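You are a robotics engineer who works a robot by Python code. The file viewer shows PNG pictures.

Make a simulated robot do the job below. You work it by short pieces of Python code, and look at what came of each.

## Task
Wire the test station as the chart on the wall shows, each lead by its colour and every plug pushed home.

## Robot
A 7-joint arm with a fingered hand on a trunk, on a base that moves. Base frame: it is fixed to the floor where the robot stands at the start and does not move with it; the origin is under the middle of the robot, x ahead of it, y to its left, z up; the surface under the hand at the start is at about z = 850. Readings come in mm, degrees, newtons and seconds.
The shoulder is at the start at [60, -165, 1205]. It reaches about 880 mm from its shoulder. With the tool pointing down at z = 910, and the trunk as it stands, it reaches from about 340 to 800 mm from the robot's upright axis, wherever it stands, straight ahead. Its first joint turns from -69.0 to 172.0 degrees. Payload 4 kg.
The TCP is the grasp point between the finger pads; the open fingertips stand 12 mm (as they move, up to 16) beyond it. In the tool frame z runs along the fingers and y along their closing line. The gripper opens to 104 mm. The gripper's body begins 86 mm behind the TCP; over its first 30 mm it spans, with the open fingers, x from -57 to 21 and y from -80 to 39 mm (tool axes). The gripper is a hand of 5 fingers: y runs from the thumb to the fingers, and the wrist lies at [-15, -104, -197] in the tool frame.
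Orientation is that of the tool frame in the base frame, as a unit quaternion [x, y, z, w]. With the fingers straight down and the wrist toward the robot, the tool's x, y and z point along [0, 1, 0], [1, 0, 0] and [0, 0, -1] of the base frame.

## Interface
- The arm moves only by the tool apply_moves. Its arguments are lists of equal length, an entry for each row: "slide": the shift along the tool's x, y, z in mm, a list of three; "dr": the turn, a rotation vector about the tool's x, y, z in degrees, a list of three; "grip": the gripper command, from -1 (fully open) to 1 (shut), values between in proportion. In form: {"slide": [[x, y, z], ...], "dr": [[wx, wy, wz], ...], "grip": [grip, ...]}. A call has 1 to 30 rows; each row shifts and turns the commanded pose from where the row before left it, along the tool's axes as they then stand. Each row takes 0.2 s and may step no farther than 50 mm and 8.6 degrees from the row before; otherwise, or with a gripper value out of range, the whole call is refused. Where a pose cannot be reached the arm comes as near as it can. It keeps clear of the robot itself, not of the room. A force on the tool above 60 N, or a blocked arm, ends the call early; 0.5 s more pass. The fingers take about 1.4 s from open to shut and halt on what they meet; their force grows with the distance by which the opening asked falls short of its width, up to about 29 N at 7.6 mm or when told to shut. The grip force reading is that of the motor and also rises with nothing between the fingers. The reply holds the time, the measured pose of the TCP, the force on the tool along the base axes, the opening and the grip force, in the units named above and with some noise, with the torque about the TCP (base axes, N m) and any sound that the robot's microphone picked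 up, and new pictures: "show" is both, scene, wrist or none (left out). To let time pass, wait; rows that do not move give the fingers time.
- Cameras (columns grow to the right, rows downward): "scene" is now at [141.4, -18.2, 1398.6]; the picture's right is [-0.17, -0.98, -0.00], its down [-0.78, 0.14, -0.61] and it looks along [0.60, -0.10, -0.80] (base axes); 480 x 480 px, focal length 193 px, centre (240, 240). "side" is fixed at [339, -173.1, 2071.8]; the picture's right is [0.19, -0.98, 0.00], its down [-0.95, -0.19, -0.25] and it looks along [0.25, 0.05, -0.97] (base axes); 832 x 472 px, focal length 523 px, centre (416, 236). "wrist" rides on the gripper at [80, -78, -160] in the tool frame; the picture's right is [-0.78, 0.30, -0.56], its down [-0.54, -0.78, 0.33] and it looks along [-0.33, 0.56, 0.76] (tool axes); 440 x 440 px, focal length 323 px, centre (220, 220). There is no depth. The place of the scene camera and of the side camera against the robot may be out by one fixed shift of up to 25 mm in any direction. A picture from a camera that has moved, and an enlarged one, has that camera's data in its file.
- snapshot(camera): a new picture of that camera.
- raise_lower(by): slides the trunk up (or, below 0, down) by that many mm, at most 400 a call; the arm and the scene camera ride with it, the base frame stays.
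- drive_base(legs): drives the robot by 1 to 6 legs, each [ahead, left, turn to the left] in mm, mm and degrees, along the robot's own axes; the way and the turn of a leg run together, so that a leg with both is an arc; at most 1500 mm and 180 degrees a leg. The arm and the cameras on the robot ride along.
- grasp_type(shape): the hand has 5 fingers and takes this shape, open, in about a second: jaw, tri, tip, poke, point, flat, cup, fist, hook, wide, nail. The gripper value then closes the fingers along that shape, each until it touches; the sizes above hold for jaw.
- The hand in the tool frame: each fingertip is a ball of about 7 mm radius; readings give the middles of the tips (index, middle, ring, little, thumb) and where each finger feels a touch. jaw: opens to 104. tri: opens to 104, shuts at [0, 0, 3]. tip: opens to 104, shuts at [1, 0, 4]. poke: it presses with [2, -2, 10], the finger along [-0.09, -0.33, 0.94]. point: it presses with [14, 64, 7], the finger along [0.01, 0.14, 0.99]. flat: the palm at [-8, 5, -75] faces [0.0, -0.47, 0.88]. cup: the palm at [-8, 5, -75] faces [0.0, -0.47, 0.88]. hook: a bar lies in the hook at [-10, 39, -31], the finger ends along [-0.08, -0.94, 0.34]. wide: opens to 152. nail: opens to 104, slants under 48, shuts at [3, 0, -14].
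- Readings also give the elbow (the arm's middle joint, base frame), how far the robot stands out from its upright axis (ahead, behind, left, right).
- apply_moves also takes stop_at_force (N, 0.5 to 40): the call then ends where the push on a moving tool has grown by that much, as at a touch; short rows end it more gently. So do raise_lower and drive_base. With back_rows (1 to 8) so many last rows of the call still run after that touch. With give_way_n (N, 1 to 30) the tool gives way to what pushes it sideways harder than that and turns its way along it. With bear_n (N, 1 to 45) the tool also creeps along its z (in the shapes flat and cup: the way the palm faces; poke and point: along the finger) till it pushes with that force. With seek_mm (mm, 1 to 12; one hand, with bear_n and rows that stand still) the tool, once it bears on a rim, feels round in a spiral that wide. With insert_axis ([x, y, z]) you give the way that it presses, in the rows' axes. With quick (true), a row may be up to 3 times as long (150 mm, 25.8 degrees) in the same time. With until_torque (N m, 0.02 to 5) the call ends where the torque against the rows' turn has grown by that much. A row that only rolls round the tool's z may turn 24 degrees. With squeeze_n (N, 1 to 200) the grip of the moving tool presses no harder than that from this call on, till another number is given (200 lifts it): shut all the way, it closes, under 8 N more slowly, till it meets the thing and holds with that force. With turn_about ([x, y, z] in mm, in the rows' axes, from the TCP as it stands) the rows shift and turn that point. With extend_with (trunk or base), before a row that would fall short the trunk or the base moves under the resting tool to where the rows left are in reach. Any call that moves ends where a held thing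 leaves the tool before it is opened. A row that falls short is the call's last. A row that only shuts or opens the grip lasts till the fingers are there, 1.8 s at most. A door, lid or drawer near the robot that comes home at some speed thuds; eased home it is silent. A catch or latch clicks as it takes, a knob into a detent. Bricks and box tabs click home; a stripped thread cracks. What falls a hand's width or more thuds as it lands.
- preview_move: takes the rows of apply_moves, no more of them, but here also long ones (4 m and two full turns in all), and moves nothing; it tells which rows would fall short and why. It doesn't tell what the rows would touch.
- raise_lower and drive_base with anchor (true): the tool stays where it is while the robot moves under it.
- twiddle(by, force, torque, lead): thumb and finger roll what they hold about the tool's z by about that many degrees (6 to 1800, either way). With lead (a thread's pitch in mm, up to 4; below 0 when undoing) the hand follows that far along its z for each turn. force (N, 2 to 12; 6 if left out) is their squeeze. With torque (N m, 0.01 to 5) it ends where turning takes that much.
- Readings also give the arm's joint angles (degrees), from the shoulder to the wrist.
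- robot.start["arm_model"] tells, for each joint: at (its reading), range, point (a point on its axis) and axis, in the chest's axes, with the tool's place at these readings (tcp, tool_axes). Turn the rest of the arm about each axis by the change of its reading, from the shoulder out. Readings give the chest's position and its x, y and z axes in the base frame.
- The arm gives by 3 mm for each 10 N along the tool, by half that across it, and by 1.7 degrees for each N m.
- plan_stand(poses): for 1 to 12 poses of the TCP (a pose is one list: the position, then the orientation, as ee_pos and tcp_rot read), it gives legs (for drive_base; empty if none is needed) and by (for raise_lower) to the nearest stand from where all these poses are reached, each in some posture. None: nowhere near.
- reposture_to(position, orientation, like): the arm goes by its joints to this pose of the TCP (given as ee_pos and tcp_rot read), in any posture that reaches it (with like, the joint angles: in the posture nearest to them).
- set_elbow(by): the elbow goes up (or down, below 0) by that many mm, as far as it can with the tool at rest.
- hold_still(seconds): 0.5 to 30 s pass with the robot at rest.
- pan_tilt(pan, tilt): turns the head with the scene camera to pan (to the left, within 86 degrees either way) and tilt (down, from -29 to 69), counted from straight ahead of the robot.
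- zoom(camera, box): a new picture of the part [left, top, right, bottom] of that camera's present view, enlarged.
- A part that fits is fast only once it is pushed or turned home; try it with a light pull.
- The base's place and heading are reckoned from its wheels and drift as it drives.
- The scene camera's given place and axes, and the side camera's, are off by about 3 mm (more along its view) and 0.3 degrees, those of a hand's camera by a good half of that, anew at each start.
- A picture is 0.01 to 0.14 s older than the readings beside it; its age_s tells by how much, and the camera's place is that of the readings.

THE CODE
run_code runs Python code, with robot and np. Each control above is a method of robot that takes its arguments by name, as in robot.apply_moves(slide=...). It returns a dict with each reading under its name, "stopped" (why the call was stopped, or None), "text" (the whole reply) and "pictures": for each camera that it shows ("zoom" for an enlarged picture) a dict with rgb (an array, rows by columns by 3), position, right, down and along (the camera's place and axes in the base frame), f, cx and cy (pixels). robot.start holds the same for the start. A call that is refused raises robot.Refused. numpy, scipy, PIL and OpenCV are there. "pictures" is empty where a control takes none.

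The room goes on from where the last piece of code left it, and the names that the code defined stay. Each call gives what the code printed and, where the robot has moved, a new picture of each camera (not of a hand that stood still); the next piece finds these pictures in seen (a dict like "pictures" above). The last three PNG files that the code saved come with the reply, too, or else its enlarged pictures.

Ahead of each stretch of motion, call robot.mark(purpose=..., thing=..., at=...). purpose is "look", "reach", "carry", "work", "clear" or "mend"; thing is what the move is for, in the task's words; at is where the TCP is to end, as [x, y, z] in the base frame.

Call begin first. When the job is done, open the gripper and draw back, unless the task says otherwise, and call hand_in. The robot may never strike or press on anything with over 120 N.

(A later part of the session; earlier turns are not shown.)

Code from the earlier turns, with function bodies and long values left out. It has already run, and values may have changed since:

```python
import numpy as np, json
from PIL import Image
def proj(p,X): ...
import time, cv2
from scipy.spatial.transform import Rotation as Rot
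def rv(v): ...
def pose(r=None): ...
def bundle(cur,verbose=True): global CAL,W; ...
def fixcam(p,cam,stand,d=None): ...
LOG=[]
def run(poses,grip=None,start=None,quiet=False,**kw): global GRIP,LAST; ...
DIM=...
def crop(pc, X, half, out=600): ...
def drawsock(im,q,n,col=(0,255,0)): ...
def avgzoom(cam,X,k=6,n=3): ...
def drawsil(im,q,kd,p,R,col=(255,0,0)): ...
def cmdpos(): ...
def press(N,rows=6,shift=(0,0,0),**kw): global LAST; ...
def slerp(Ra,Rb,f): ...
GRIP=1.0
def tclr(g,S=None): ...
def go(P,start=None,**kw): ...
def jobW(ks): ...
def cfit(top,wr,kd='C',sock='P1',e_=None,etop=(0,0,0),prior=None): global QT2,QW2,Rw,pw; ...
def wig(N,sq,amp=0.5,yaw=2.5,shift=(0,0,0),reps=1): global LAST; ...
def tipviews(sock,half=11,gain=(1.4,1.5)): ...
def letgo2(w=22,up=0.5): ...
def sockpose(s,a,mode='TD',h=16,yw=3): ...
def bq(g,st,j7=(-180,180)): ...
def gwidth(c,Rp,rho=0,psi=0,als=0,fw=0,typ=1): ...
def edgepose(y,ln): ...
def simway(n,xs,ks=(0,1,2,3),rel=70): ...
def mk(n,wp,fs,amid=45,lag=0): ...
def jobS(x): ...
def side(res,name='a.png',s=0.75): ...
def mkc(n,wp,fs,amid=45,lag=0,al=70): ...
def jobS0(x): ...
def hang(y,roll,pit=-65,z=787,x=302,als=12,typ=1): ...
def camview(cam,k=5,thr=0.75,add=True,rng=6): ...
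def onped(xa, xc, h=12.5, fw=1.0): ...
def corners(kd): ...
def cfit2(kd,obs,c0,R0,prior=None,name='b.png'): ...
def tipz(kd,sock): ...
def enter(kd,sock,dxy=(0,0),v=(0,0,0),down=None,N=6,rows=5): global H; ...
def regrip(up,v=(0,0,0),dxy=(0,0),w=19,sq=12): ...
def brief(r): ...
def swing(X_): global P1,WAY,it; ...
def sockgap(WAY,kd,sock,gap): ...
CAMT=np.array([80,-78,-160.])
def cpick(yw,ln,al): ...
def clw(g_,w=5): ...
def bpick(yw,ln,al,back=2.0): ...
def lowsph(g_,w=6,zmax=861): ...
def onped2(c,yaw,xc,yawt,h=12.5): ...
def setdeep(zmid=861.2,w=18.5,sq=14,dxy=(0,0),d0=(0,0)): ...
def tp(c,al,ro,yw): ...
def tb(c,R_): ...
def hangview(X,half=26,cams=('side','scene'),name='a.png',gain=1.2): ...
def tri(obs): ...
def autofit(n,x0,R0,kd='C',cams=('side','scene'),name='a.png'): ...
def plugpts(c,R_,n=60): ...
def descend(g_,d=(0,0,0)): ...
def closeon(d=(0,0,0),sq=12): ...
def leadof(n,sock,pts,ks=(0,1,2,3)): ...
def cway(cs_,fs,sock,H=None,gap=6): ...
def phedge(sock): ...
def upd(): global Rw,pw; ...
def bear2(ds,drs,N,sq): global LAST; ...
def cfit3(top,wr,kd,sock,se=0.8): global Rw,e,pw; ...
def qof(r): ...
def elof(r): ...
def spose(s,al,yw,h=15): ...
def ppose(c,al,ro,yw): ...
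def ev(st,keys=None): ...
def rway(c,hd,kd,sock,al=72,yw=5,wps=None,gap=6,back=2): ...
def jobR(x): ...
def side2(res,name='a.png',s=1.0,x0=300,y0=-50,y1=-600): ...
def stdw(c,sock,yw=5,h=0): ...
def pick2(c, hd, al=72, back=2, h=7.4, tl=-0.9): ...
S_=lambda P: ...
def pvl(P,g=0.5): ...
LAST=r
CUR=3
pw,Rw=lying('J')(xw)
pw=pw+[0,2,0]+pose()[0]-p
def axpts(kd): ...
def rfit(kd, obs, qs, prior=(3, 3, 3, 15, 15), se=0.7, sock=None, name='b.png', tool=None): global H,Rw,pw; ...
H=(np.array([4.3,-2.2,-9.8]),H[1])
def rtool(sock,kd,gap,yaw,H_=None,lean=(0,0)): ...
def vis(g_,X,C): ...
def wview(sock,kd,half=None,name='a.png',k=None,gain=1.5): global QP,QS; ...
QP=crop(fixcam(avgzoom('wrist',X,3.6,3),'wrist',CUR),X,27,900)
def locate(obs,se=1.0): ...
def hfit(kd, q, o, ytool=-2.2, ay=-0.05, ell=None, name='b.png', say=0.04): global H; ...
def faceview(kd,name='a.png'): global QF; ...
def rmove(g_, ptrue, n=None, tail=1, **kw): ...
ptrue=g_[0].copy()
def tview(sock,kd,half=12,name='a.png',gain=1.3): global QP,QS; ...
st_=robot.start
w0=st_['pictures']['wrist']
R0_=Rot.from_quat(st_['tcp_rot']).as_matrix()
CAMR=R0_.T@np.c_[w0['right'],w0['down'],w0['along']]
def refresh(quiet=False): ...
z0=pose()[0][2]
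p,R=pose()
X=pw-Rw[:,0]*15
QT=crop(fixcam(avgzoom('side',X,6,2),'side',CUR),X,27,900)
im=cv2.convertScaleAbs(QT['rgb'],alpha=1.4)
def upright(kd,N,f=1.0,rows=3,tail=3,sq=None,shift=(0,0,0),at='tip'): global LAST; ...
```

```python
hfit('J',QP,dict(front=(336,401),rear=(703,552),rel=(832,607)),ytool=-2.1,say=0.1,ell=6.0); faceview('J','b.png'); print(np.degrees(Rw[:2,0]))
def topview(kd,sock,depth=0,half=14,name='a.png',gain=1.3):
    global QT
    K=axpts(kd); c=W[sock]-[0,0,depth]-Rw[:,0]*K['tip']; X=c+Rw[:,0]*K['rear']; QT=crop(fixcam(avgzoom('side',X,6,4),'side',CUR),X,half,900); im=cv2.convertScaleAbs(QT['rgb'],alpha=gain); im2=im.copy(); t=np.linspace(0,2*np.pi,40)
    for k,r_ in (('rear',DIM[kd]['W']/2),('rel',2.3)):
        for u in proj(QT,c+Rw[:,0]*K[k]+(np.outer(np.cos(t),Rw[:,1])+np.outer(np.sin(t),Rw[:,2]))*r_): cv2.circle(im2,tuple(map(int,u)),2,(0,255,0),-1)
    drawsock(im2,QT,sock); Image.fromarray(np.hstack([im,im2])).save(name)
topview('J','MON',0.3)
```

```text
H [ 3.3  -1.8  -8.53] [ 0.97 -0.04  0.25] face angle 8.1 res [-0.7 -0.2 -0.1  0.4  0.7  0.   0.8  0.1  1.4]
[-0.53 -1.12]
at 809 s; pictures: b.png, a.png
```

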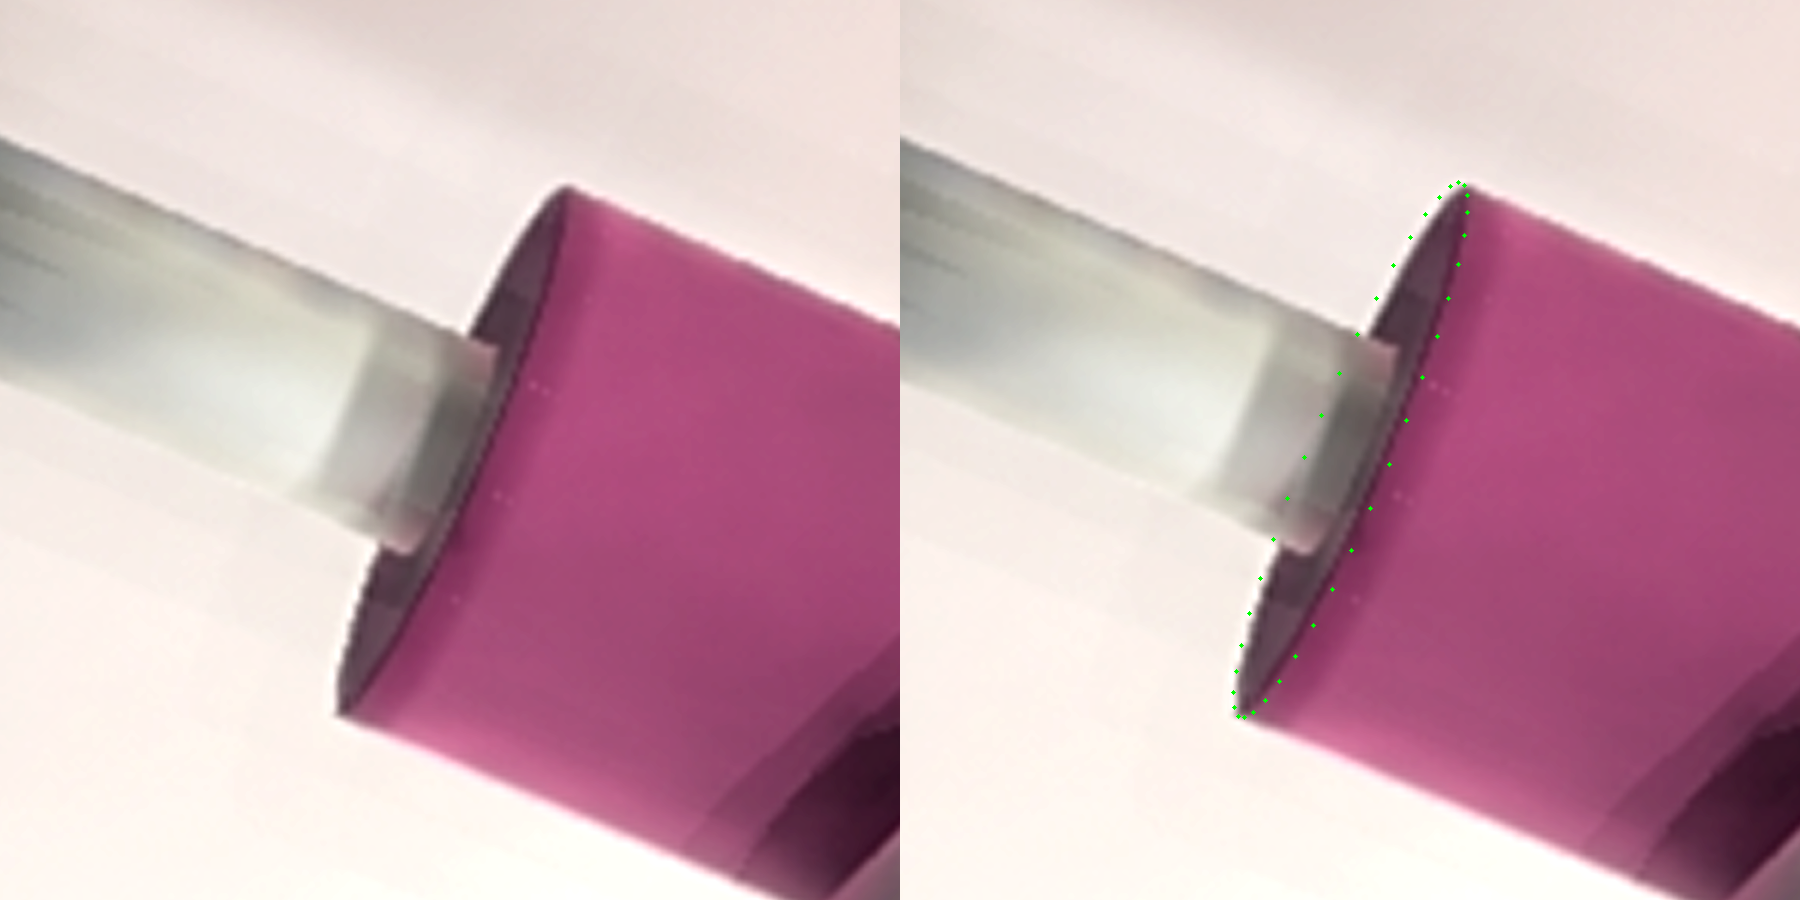

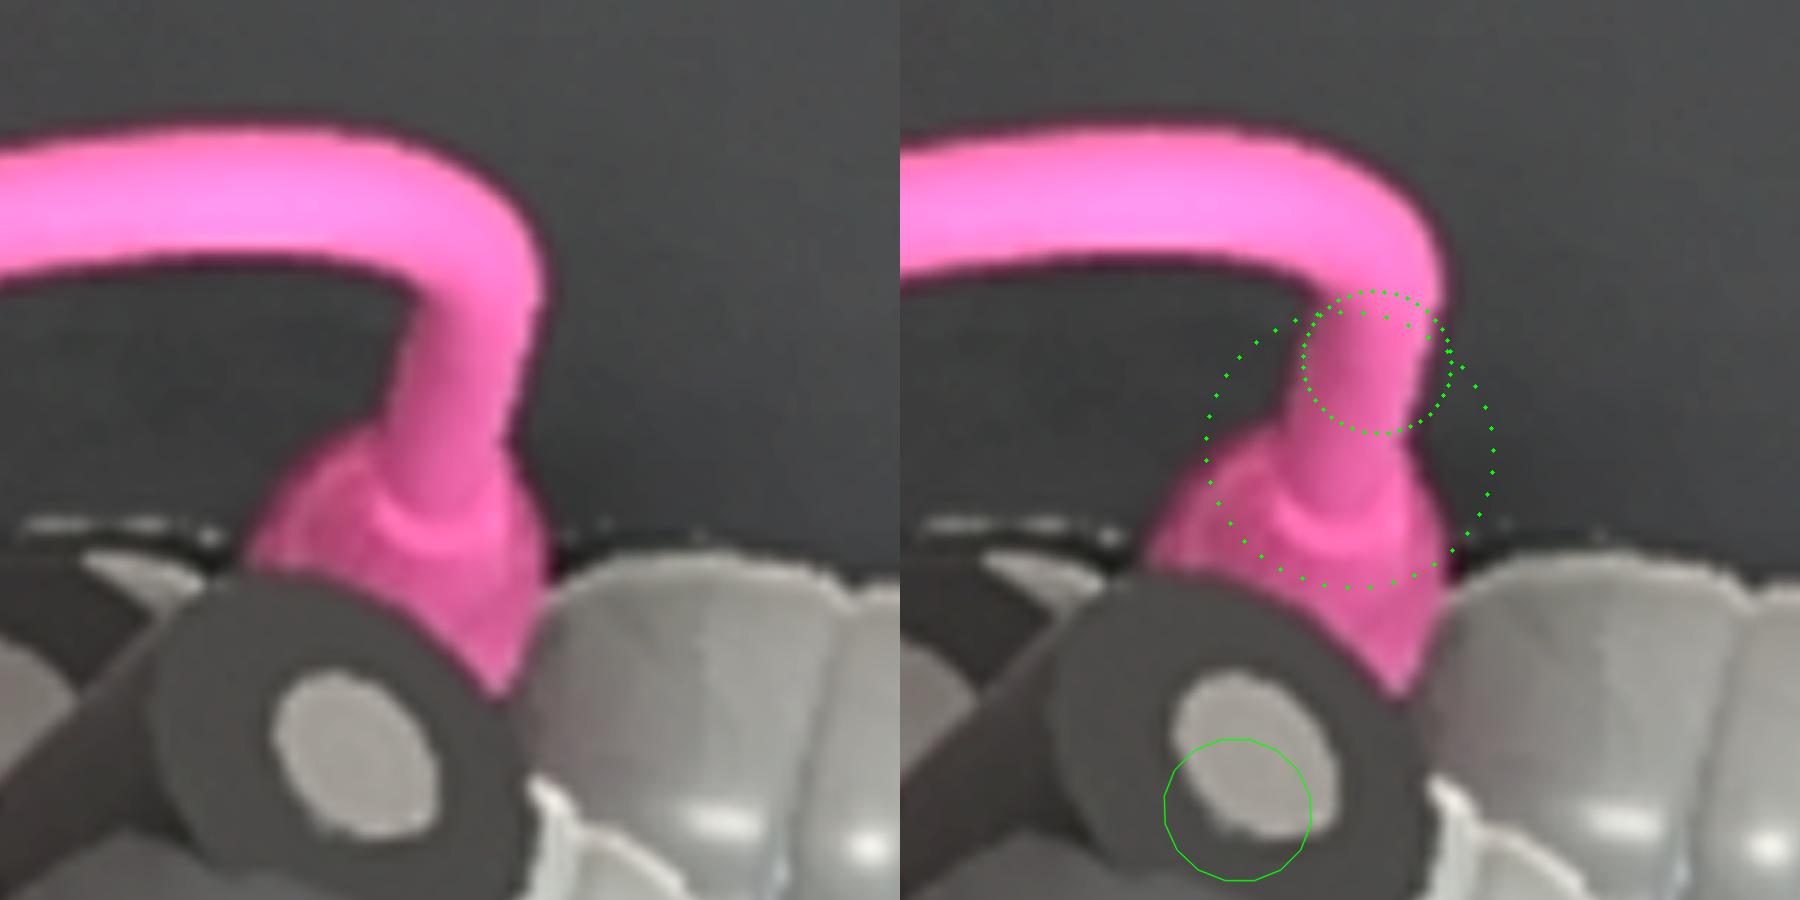

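```python
def face(c,x,y0,y1,z0,z1,s=10):
    ys=np.arange(y0,y1,-1/s)-.5/s; zs=np.arange(z1,z0,-1/s)-.5/s; G=np.stack(np.broadcast_arrays(np.full((1,1),x),ys[None],zs[:,None]),-1); uv=proj(c,G).astype(np.float32)-.5
    return cv2.remap(np.ascontiguousarray(c['rgb']),uv[...,0],uv[...,1],cv2.INTER_CUBIC)
X=np.array([642.3,-228.4,895]); cw_=fixcam(avgzoom('wrist',X,1.8,3),'wrist',CUR); cs_=fixcam(avgzoom('scene',X,6,4),'scene',CUR)
A_=face(cw_,642.3,-183.4,-273.4,850,935); B_=face(cs_,642.3,-183.4,-273.4,850,935); o=[cv2.convertScaleAbs(i,alpha=1.5) for i in (A_,B_)]
for im in o: cv2.line(im,(450,0),(450,850),(0,255,0),1)
Image.fromarray(np.hstack(o)).save('a.png')
X=np.array([685,-275,922.]); q=crop(fixcam(avgzoom('side',X,6,2),'side',CUR),X,110,900); im=q['rgb'].copy()
for s_ in ('S-','S+','MON'): drawsock(im,q,s_)
Image.fromarray(im).save('b.png'); print(pose()[0]+pose()[1]@(H[0]+H[1][:,0]*axpts('J')['tip'])-W['MON'])
```

```text
[-1.52 -1.44 -0.53]
at 809 s; pictures: a.png, b.png
```

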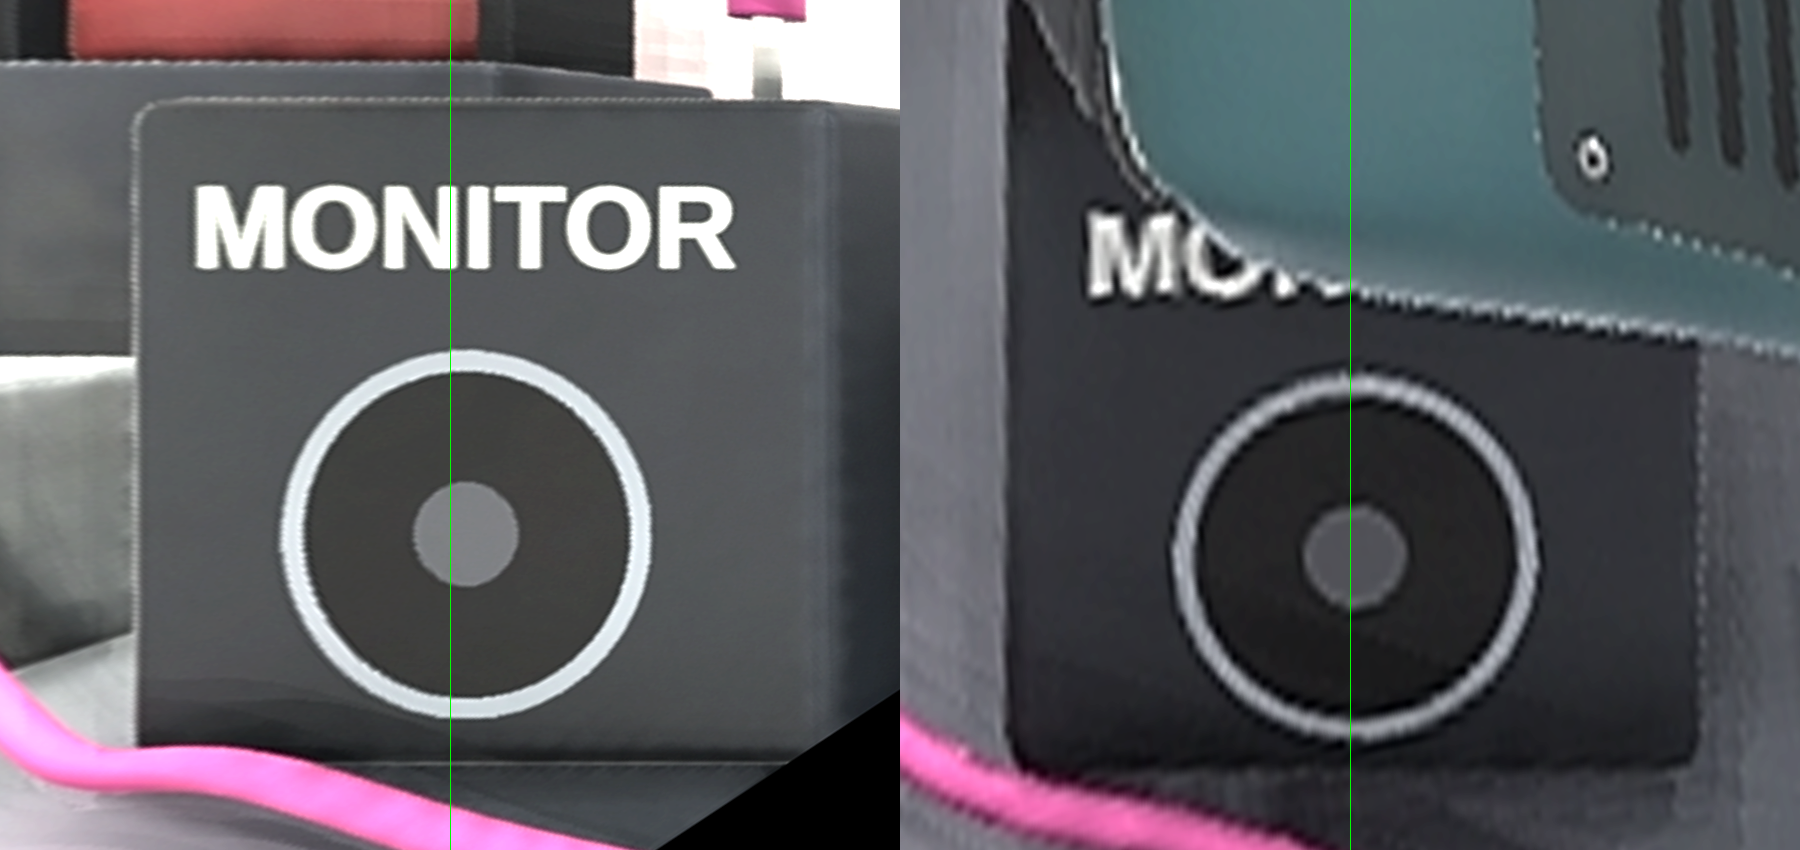

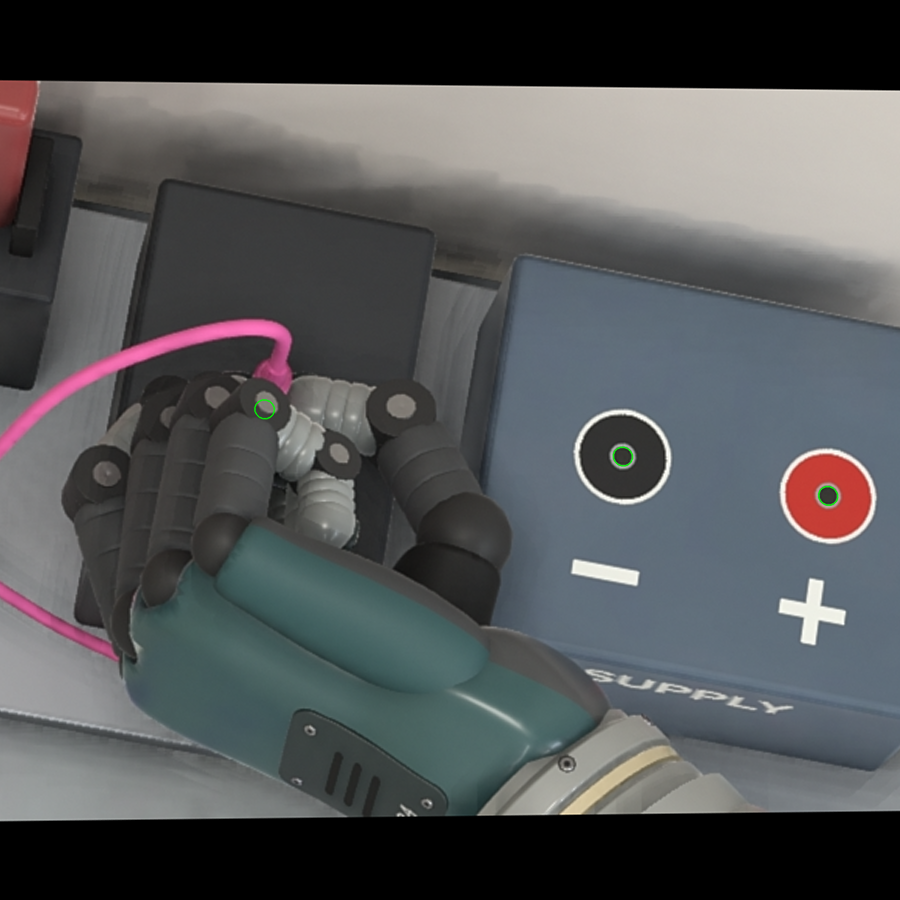

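```python
def hop(d,up=1.8,v=(0,0,0),kd=None):
    p,R=pose(); d=np.r_[d,0]; Rn=rv(np.radians(v))@R; tip=R@(H[0]+H[1][:,0]*26); d=d+tip-rv(np.radians(v))@tip
    return run([(p+[0,0,up],R),(p+[0,0,up]+d*.5,slerp(R,Rn,.5)),(p+[0,0,up]+d,Rn),(p+[0,0,up]+d,Rn)],start=(p,R))
hop((3.1,-1.9),up=2.2); refresh(); upd()
def wplug(kd,name='b.png',gain=1.3):
    global QP,QF
    X=pw+Rw[:,0]*4; QP=crop(fixcam(avgzoom('wrist',X,3.6,2),'wrist',CUR),X,27,900); im=cv2.convertScaleAbs(QP['rgb'],alpha=gain); drawsil(im,QP,kd,pw,Rw)
    X=pw+Rw[:,0]*axpts(kd)['front']; QF=crop(fixcam(avgzoom('wrist',X,6,4),'wrist',CUR),X,7,900); im2=cv2.convertScaleAbs(QF['rgb'],alpha=1.5); t=np.linspace(0,2*np.pi,40)
    for u in proj(QF,X+(np.outer(np.cos(t),Rw[:,1])+np.outer(np.sin(t),Rw[:,2]))*DIM[kd]['W']/2): cv2.circle(im2,tuple(map(int,u)),1,(0,255,0),-1)
    Image.fromarray(np.hstack([im,im2])).save(name)
wplug('J'); topview('J','MON',-1.0); print(np.degrees(Rw[:2,0]))
```

```text
t 810.2 p [693.4, -228.3, 953.8] F [0.3, -0.1, 0.1] T [-0.01, 0.01, -0.01] w 3.0 ff 4.2 q [25, 55, -46, 95, -135, 1, 112] el [319, -597, 1090]
   > touch: [[2.1, 2.1, -11.1], -, -, -, [1.6, -5.7, -8.7]]
   > joints allow a turn about the tool's z of: [190.0, -200.0]
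   tips [3.7, 6.4, -13.0] [2.7, -10.5, -16.1]
   err [-2.   -0.69 -1.04] [-0.21  0.03  0.01]
pose moved [ 1.2 -0.2 -0.5] [ 0.08  0.03 -0.11]
[-0.6  -1.26]
at 810 s; pictures: scene, wrist, side, b.png, a.png
```

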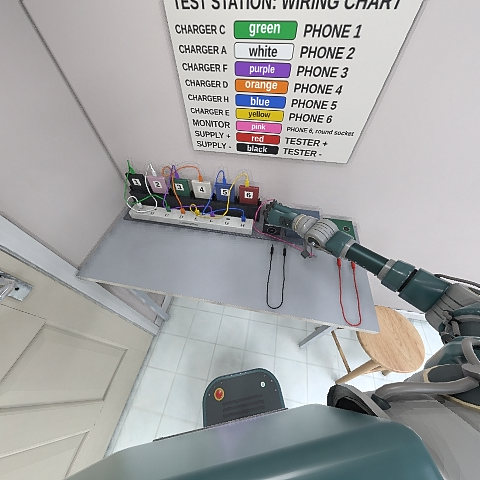

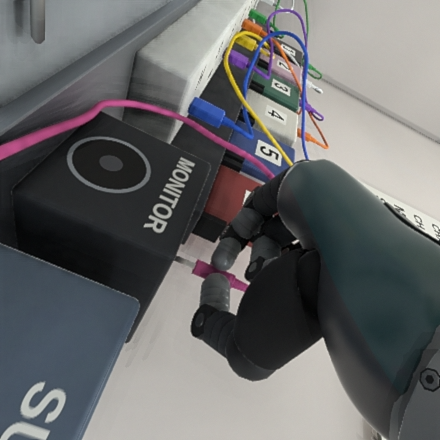

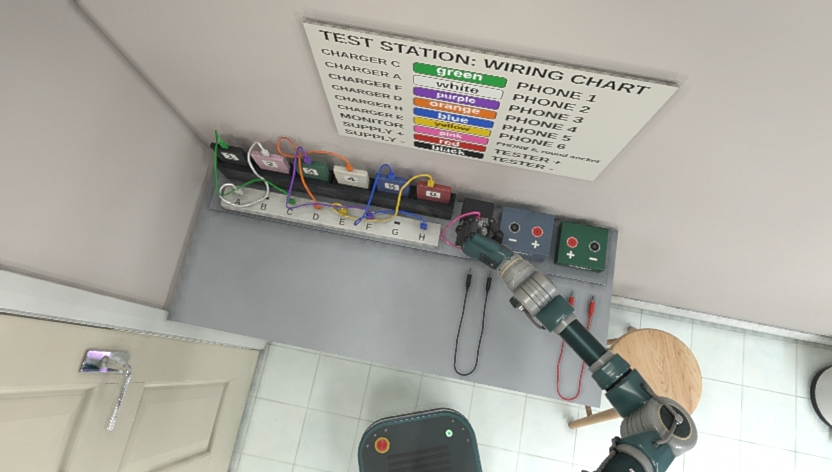

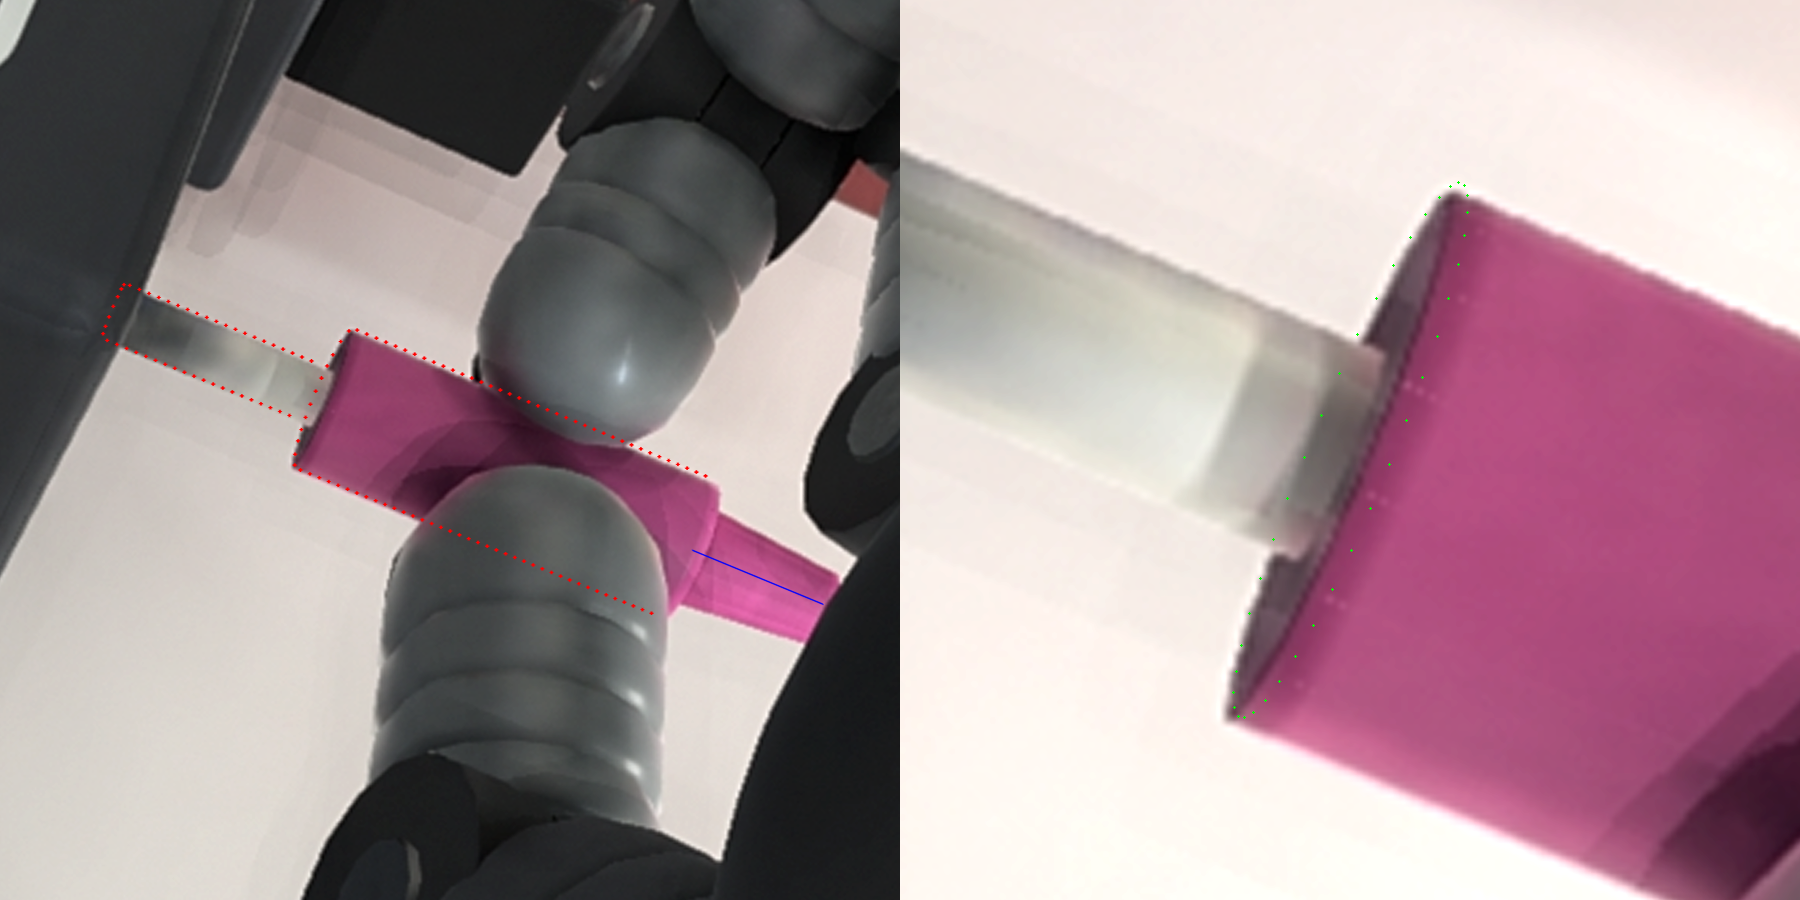

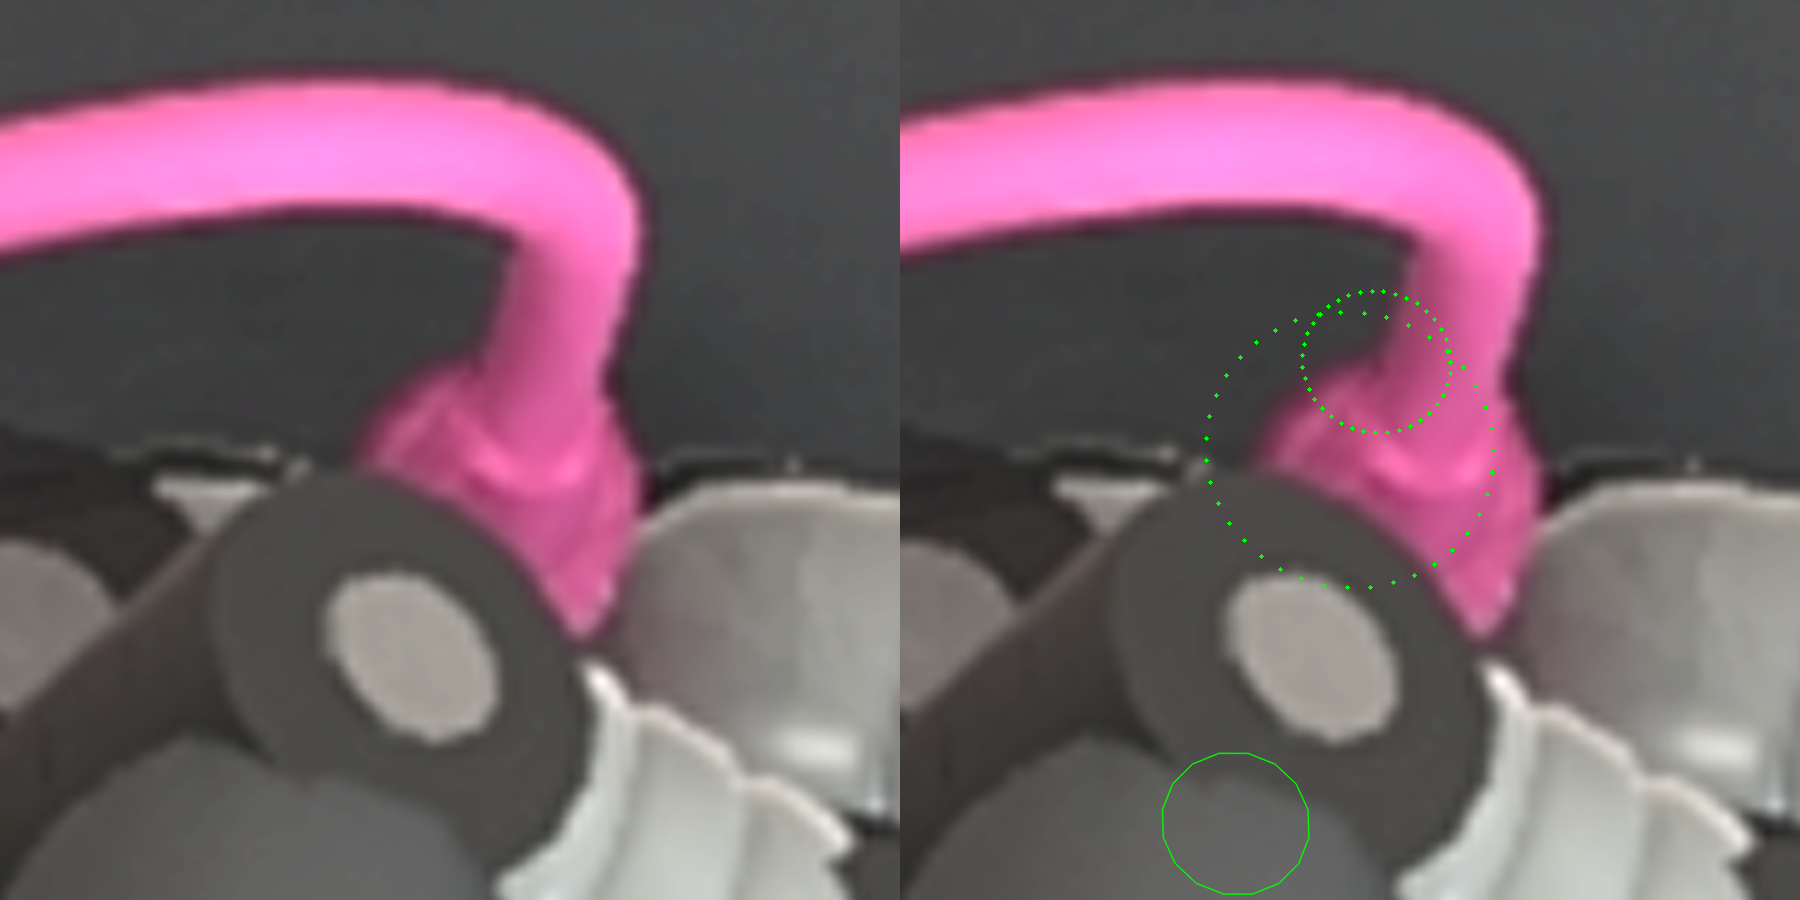

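```python
def dip(d,depth=10,F=2.2):
    p,R=pose(); d=np.r_[d,0]; hs=np.r_[0,np.arange(1,depth+.1,1.5)]
    r=run([(p+d-[0,0,h],R) for h in hs],start=(p,R),stop_at_force=F); refresh(True); print('went',p[2]-pose()[0][2]); upd(); return r
dip((0.4,0.55)); wplug('J'); topview('J','MON',0.5); print(np.degrees(Rw[:2,0]))
```

```text
t 812.2 p [696.0, -226.8, 947.3] F [-0.9, 0.2, 0.5] T [-0.02, 0.02, 0.0] w 3.1 ff 5.4 q [25, 54, -46, 94, -135, 0, 111] el [319, -593, 1088]
   > touch: [[3.4, 2.4, -9.5], -, -, -, [2.4, -6.2, -11.0]]
   > joints allow a turn about the tool's z of: [190.0, -200.0]
   > stopped in row 7: the force on the tool changed by as much as was asked; the commanded pose now lies on the row's line, as far along as the tool got
   tips [3.7, 6.4, -13.0] [2.7, -10.5, -16.1]
   err [0.98 1.13 3.99] [-0.08 -0.03  0.11]
went 5.340599175761781
[-0.61 -1.25]
at 812 s; pictures: scene, wrist, side, b.png, a.png
```

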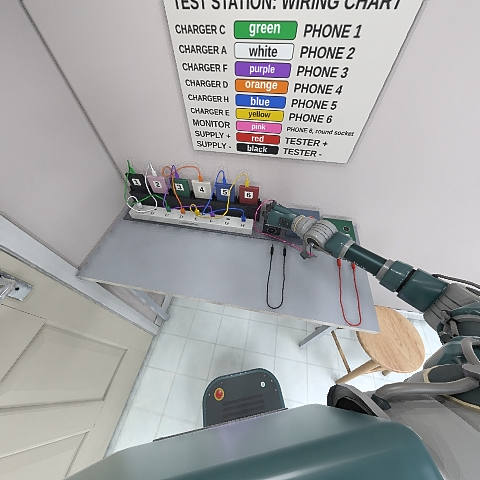

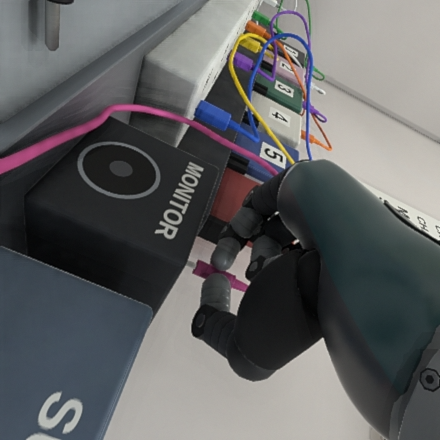

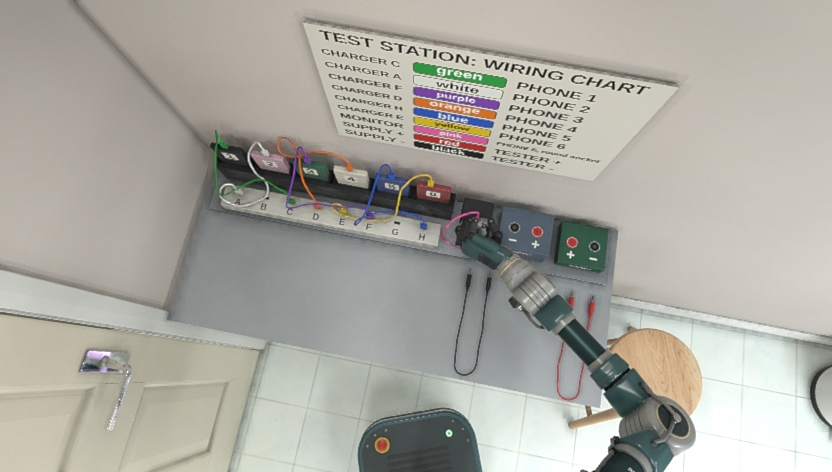

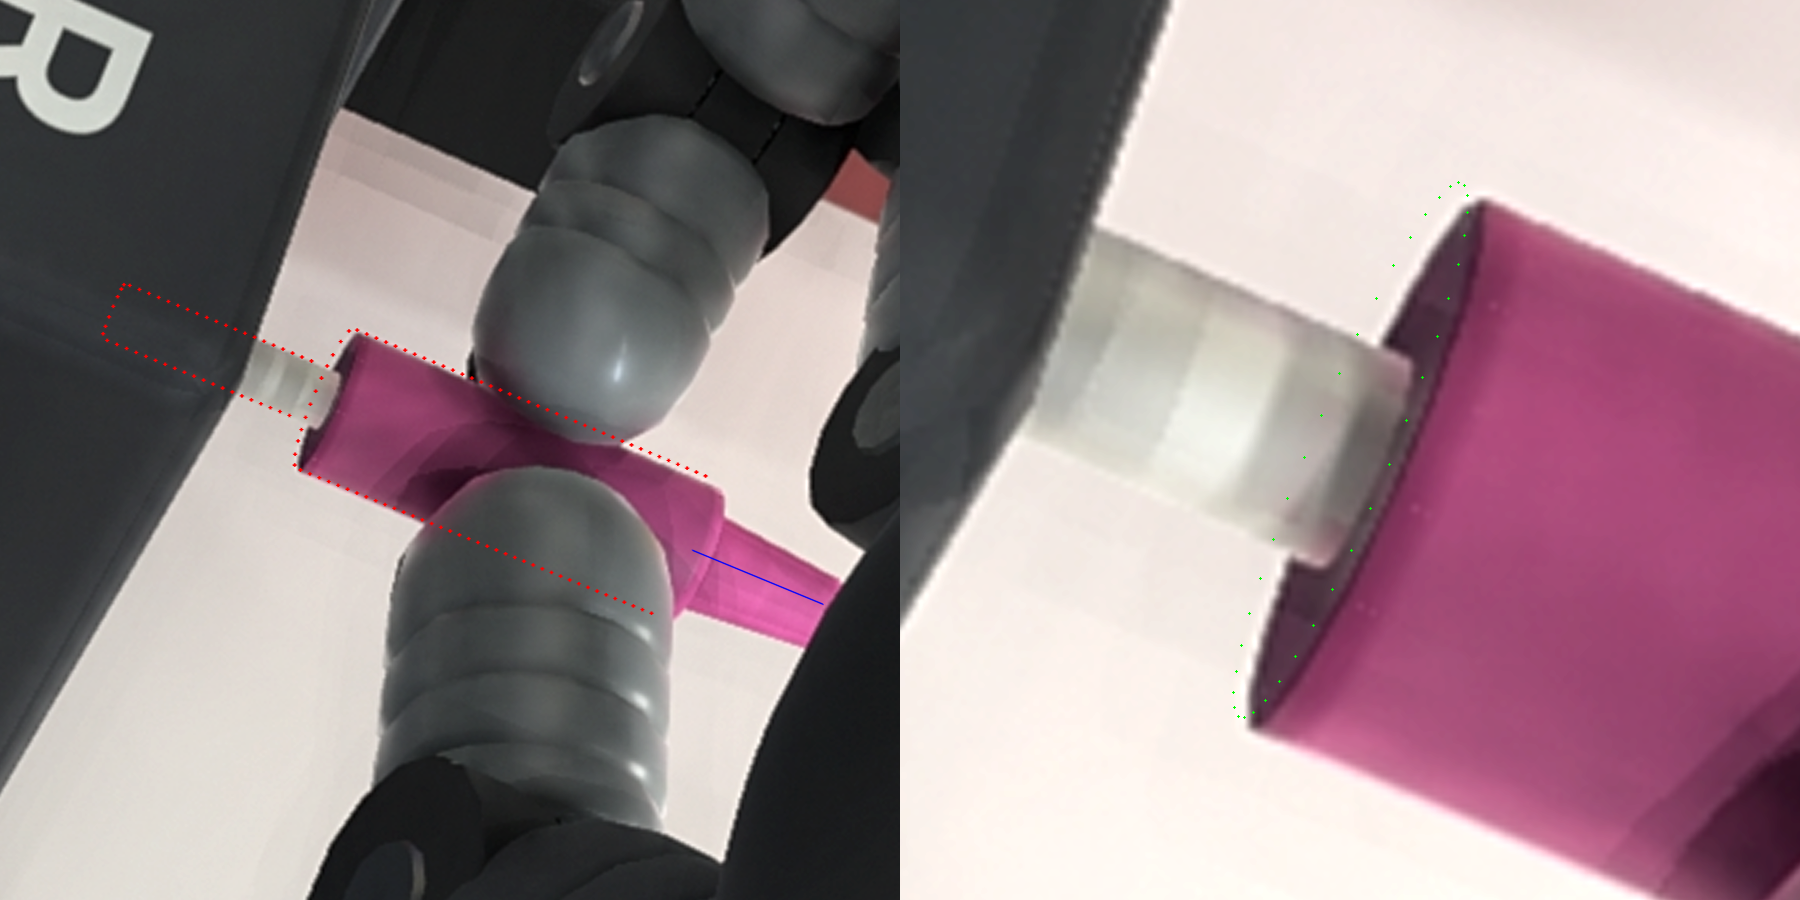

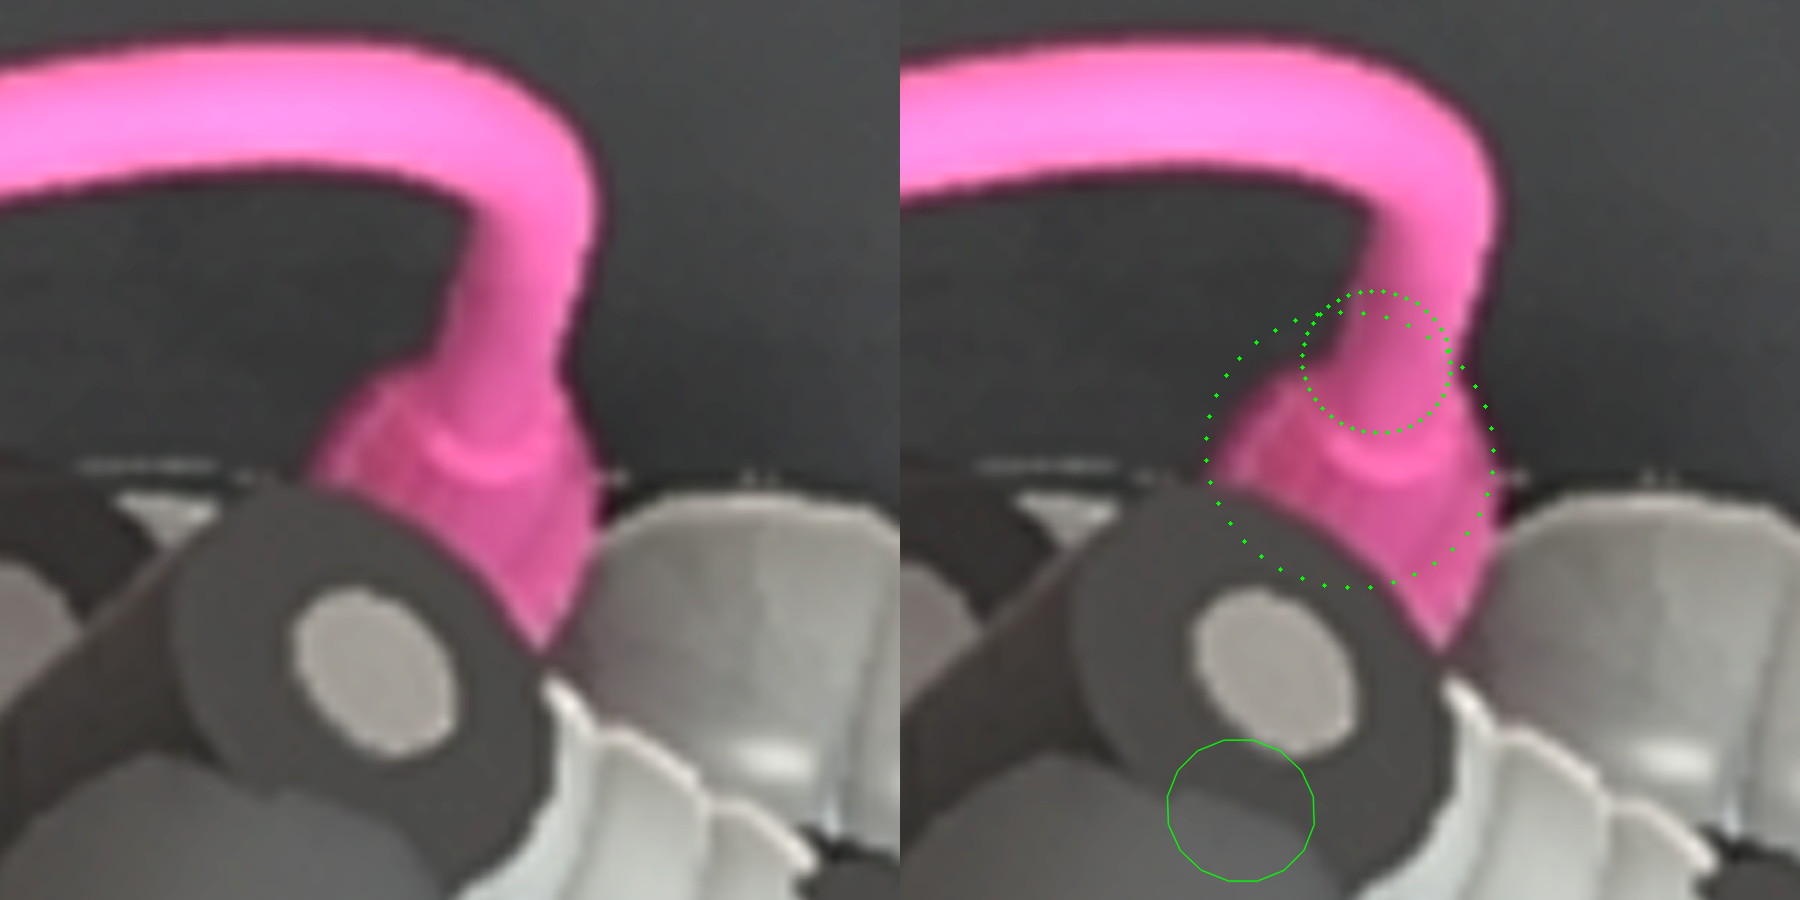

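```python
z0=pose()[0][2]; press(5,rows=6,squeeze_n=12); refresh(True); print('went',z0-pose()[0][2]); upd(); wplug('J')
```

```text
t 813.7 p [695.0, -226.0, 945.7] F [-0.4, 3.6, 2.3] T [0.09, 0.04, -0.01] w 2.6 ff 12.1 q [25, 54, -46, 94, -135, -1, 111] el [318, -593, 1088]
   > mean force: [-0.12, 0.82, 2.79]
   > touch: [[11.7, 2.2, -6.7], -, -, -, [6.1, -6.1, -9.3]]
   > joints allow a turn about the tool's z of: [200.0, -200.0]
   tips [9.5, 7.3, -14.0] [2.7, -11.5, -15.3]
went 4.660601680052196
at 814 s; pictures: scene, wrist, side, b.png
```

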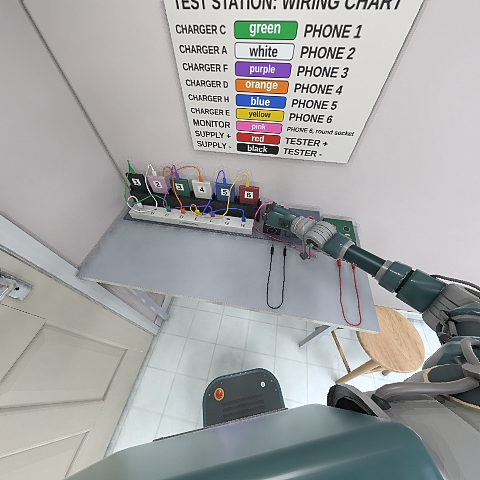

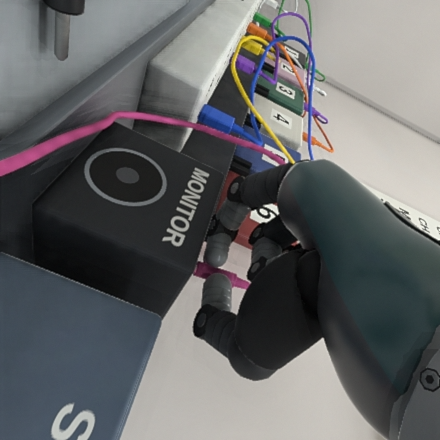

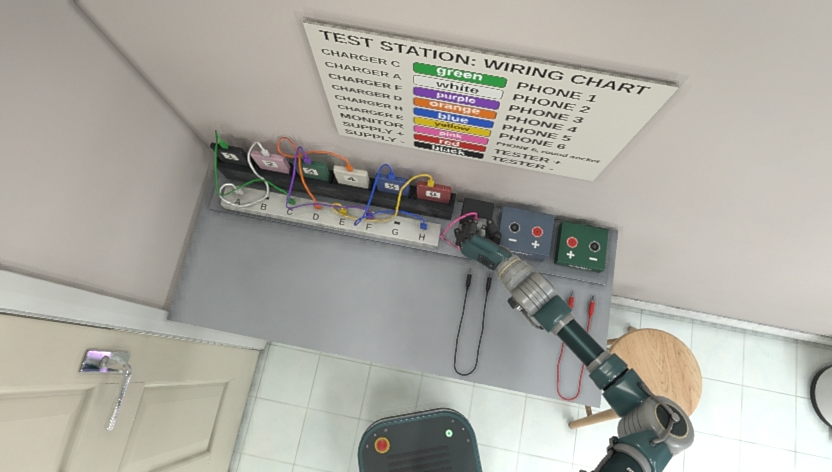

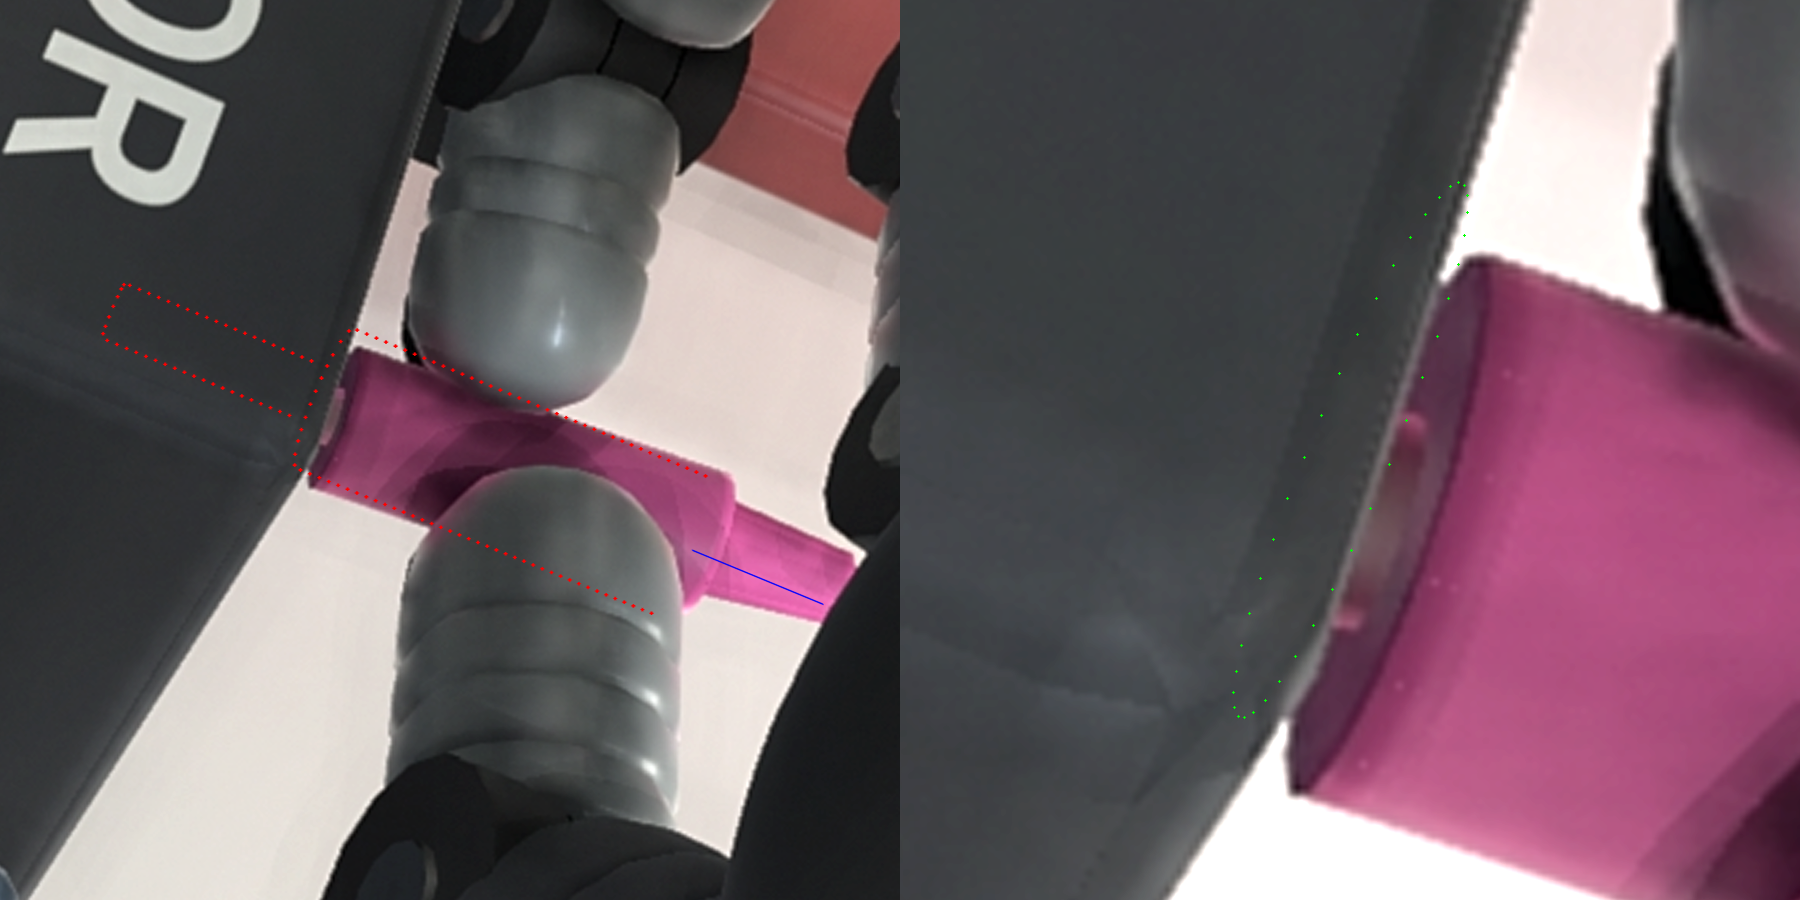

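```python
letgo2(19,up=0.3); refresh(True); upd(); wplug('J'); topview('J','MON',8)
```

```text
unloaded [-2.7, -0.8, -1.3]
t 817.6 p [696.0, -227.2, 943.1] F [0.1, 0.4, 1.0] T [0.0, 0.03, 0.0] w 18.2 ff 0.1 q [26, 54, -47, 93, -135, -1, 111] el [320, -593, 1088]
   > mean force: [-0.47, -0.38, -0.48]
   > joints allow a turn about the tool's z of: [200.0, -200.0]
   tips [3.2, 17.3, -13.3] [2.0, -17.1, -15.1]
at 818 s; pictures: scene, wrist, side, b.png, a.png
```

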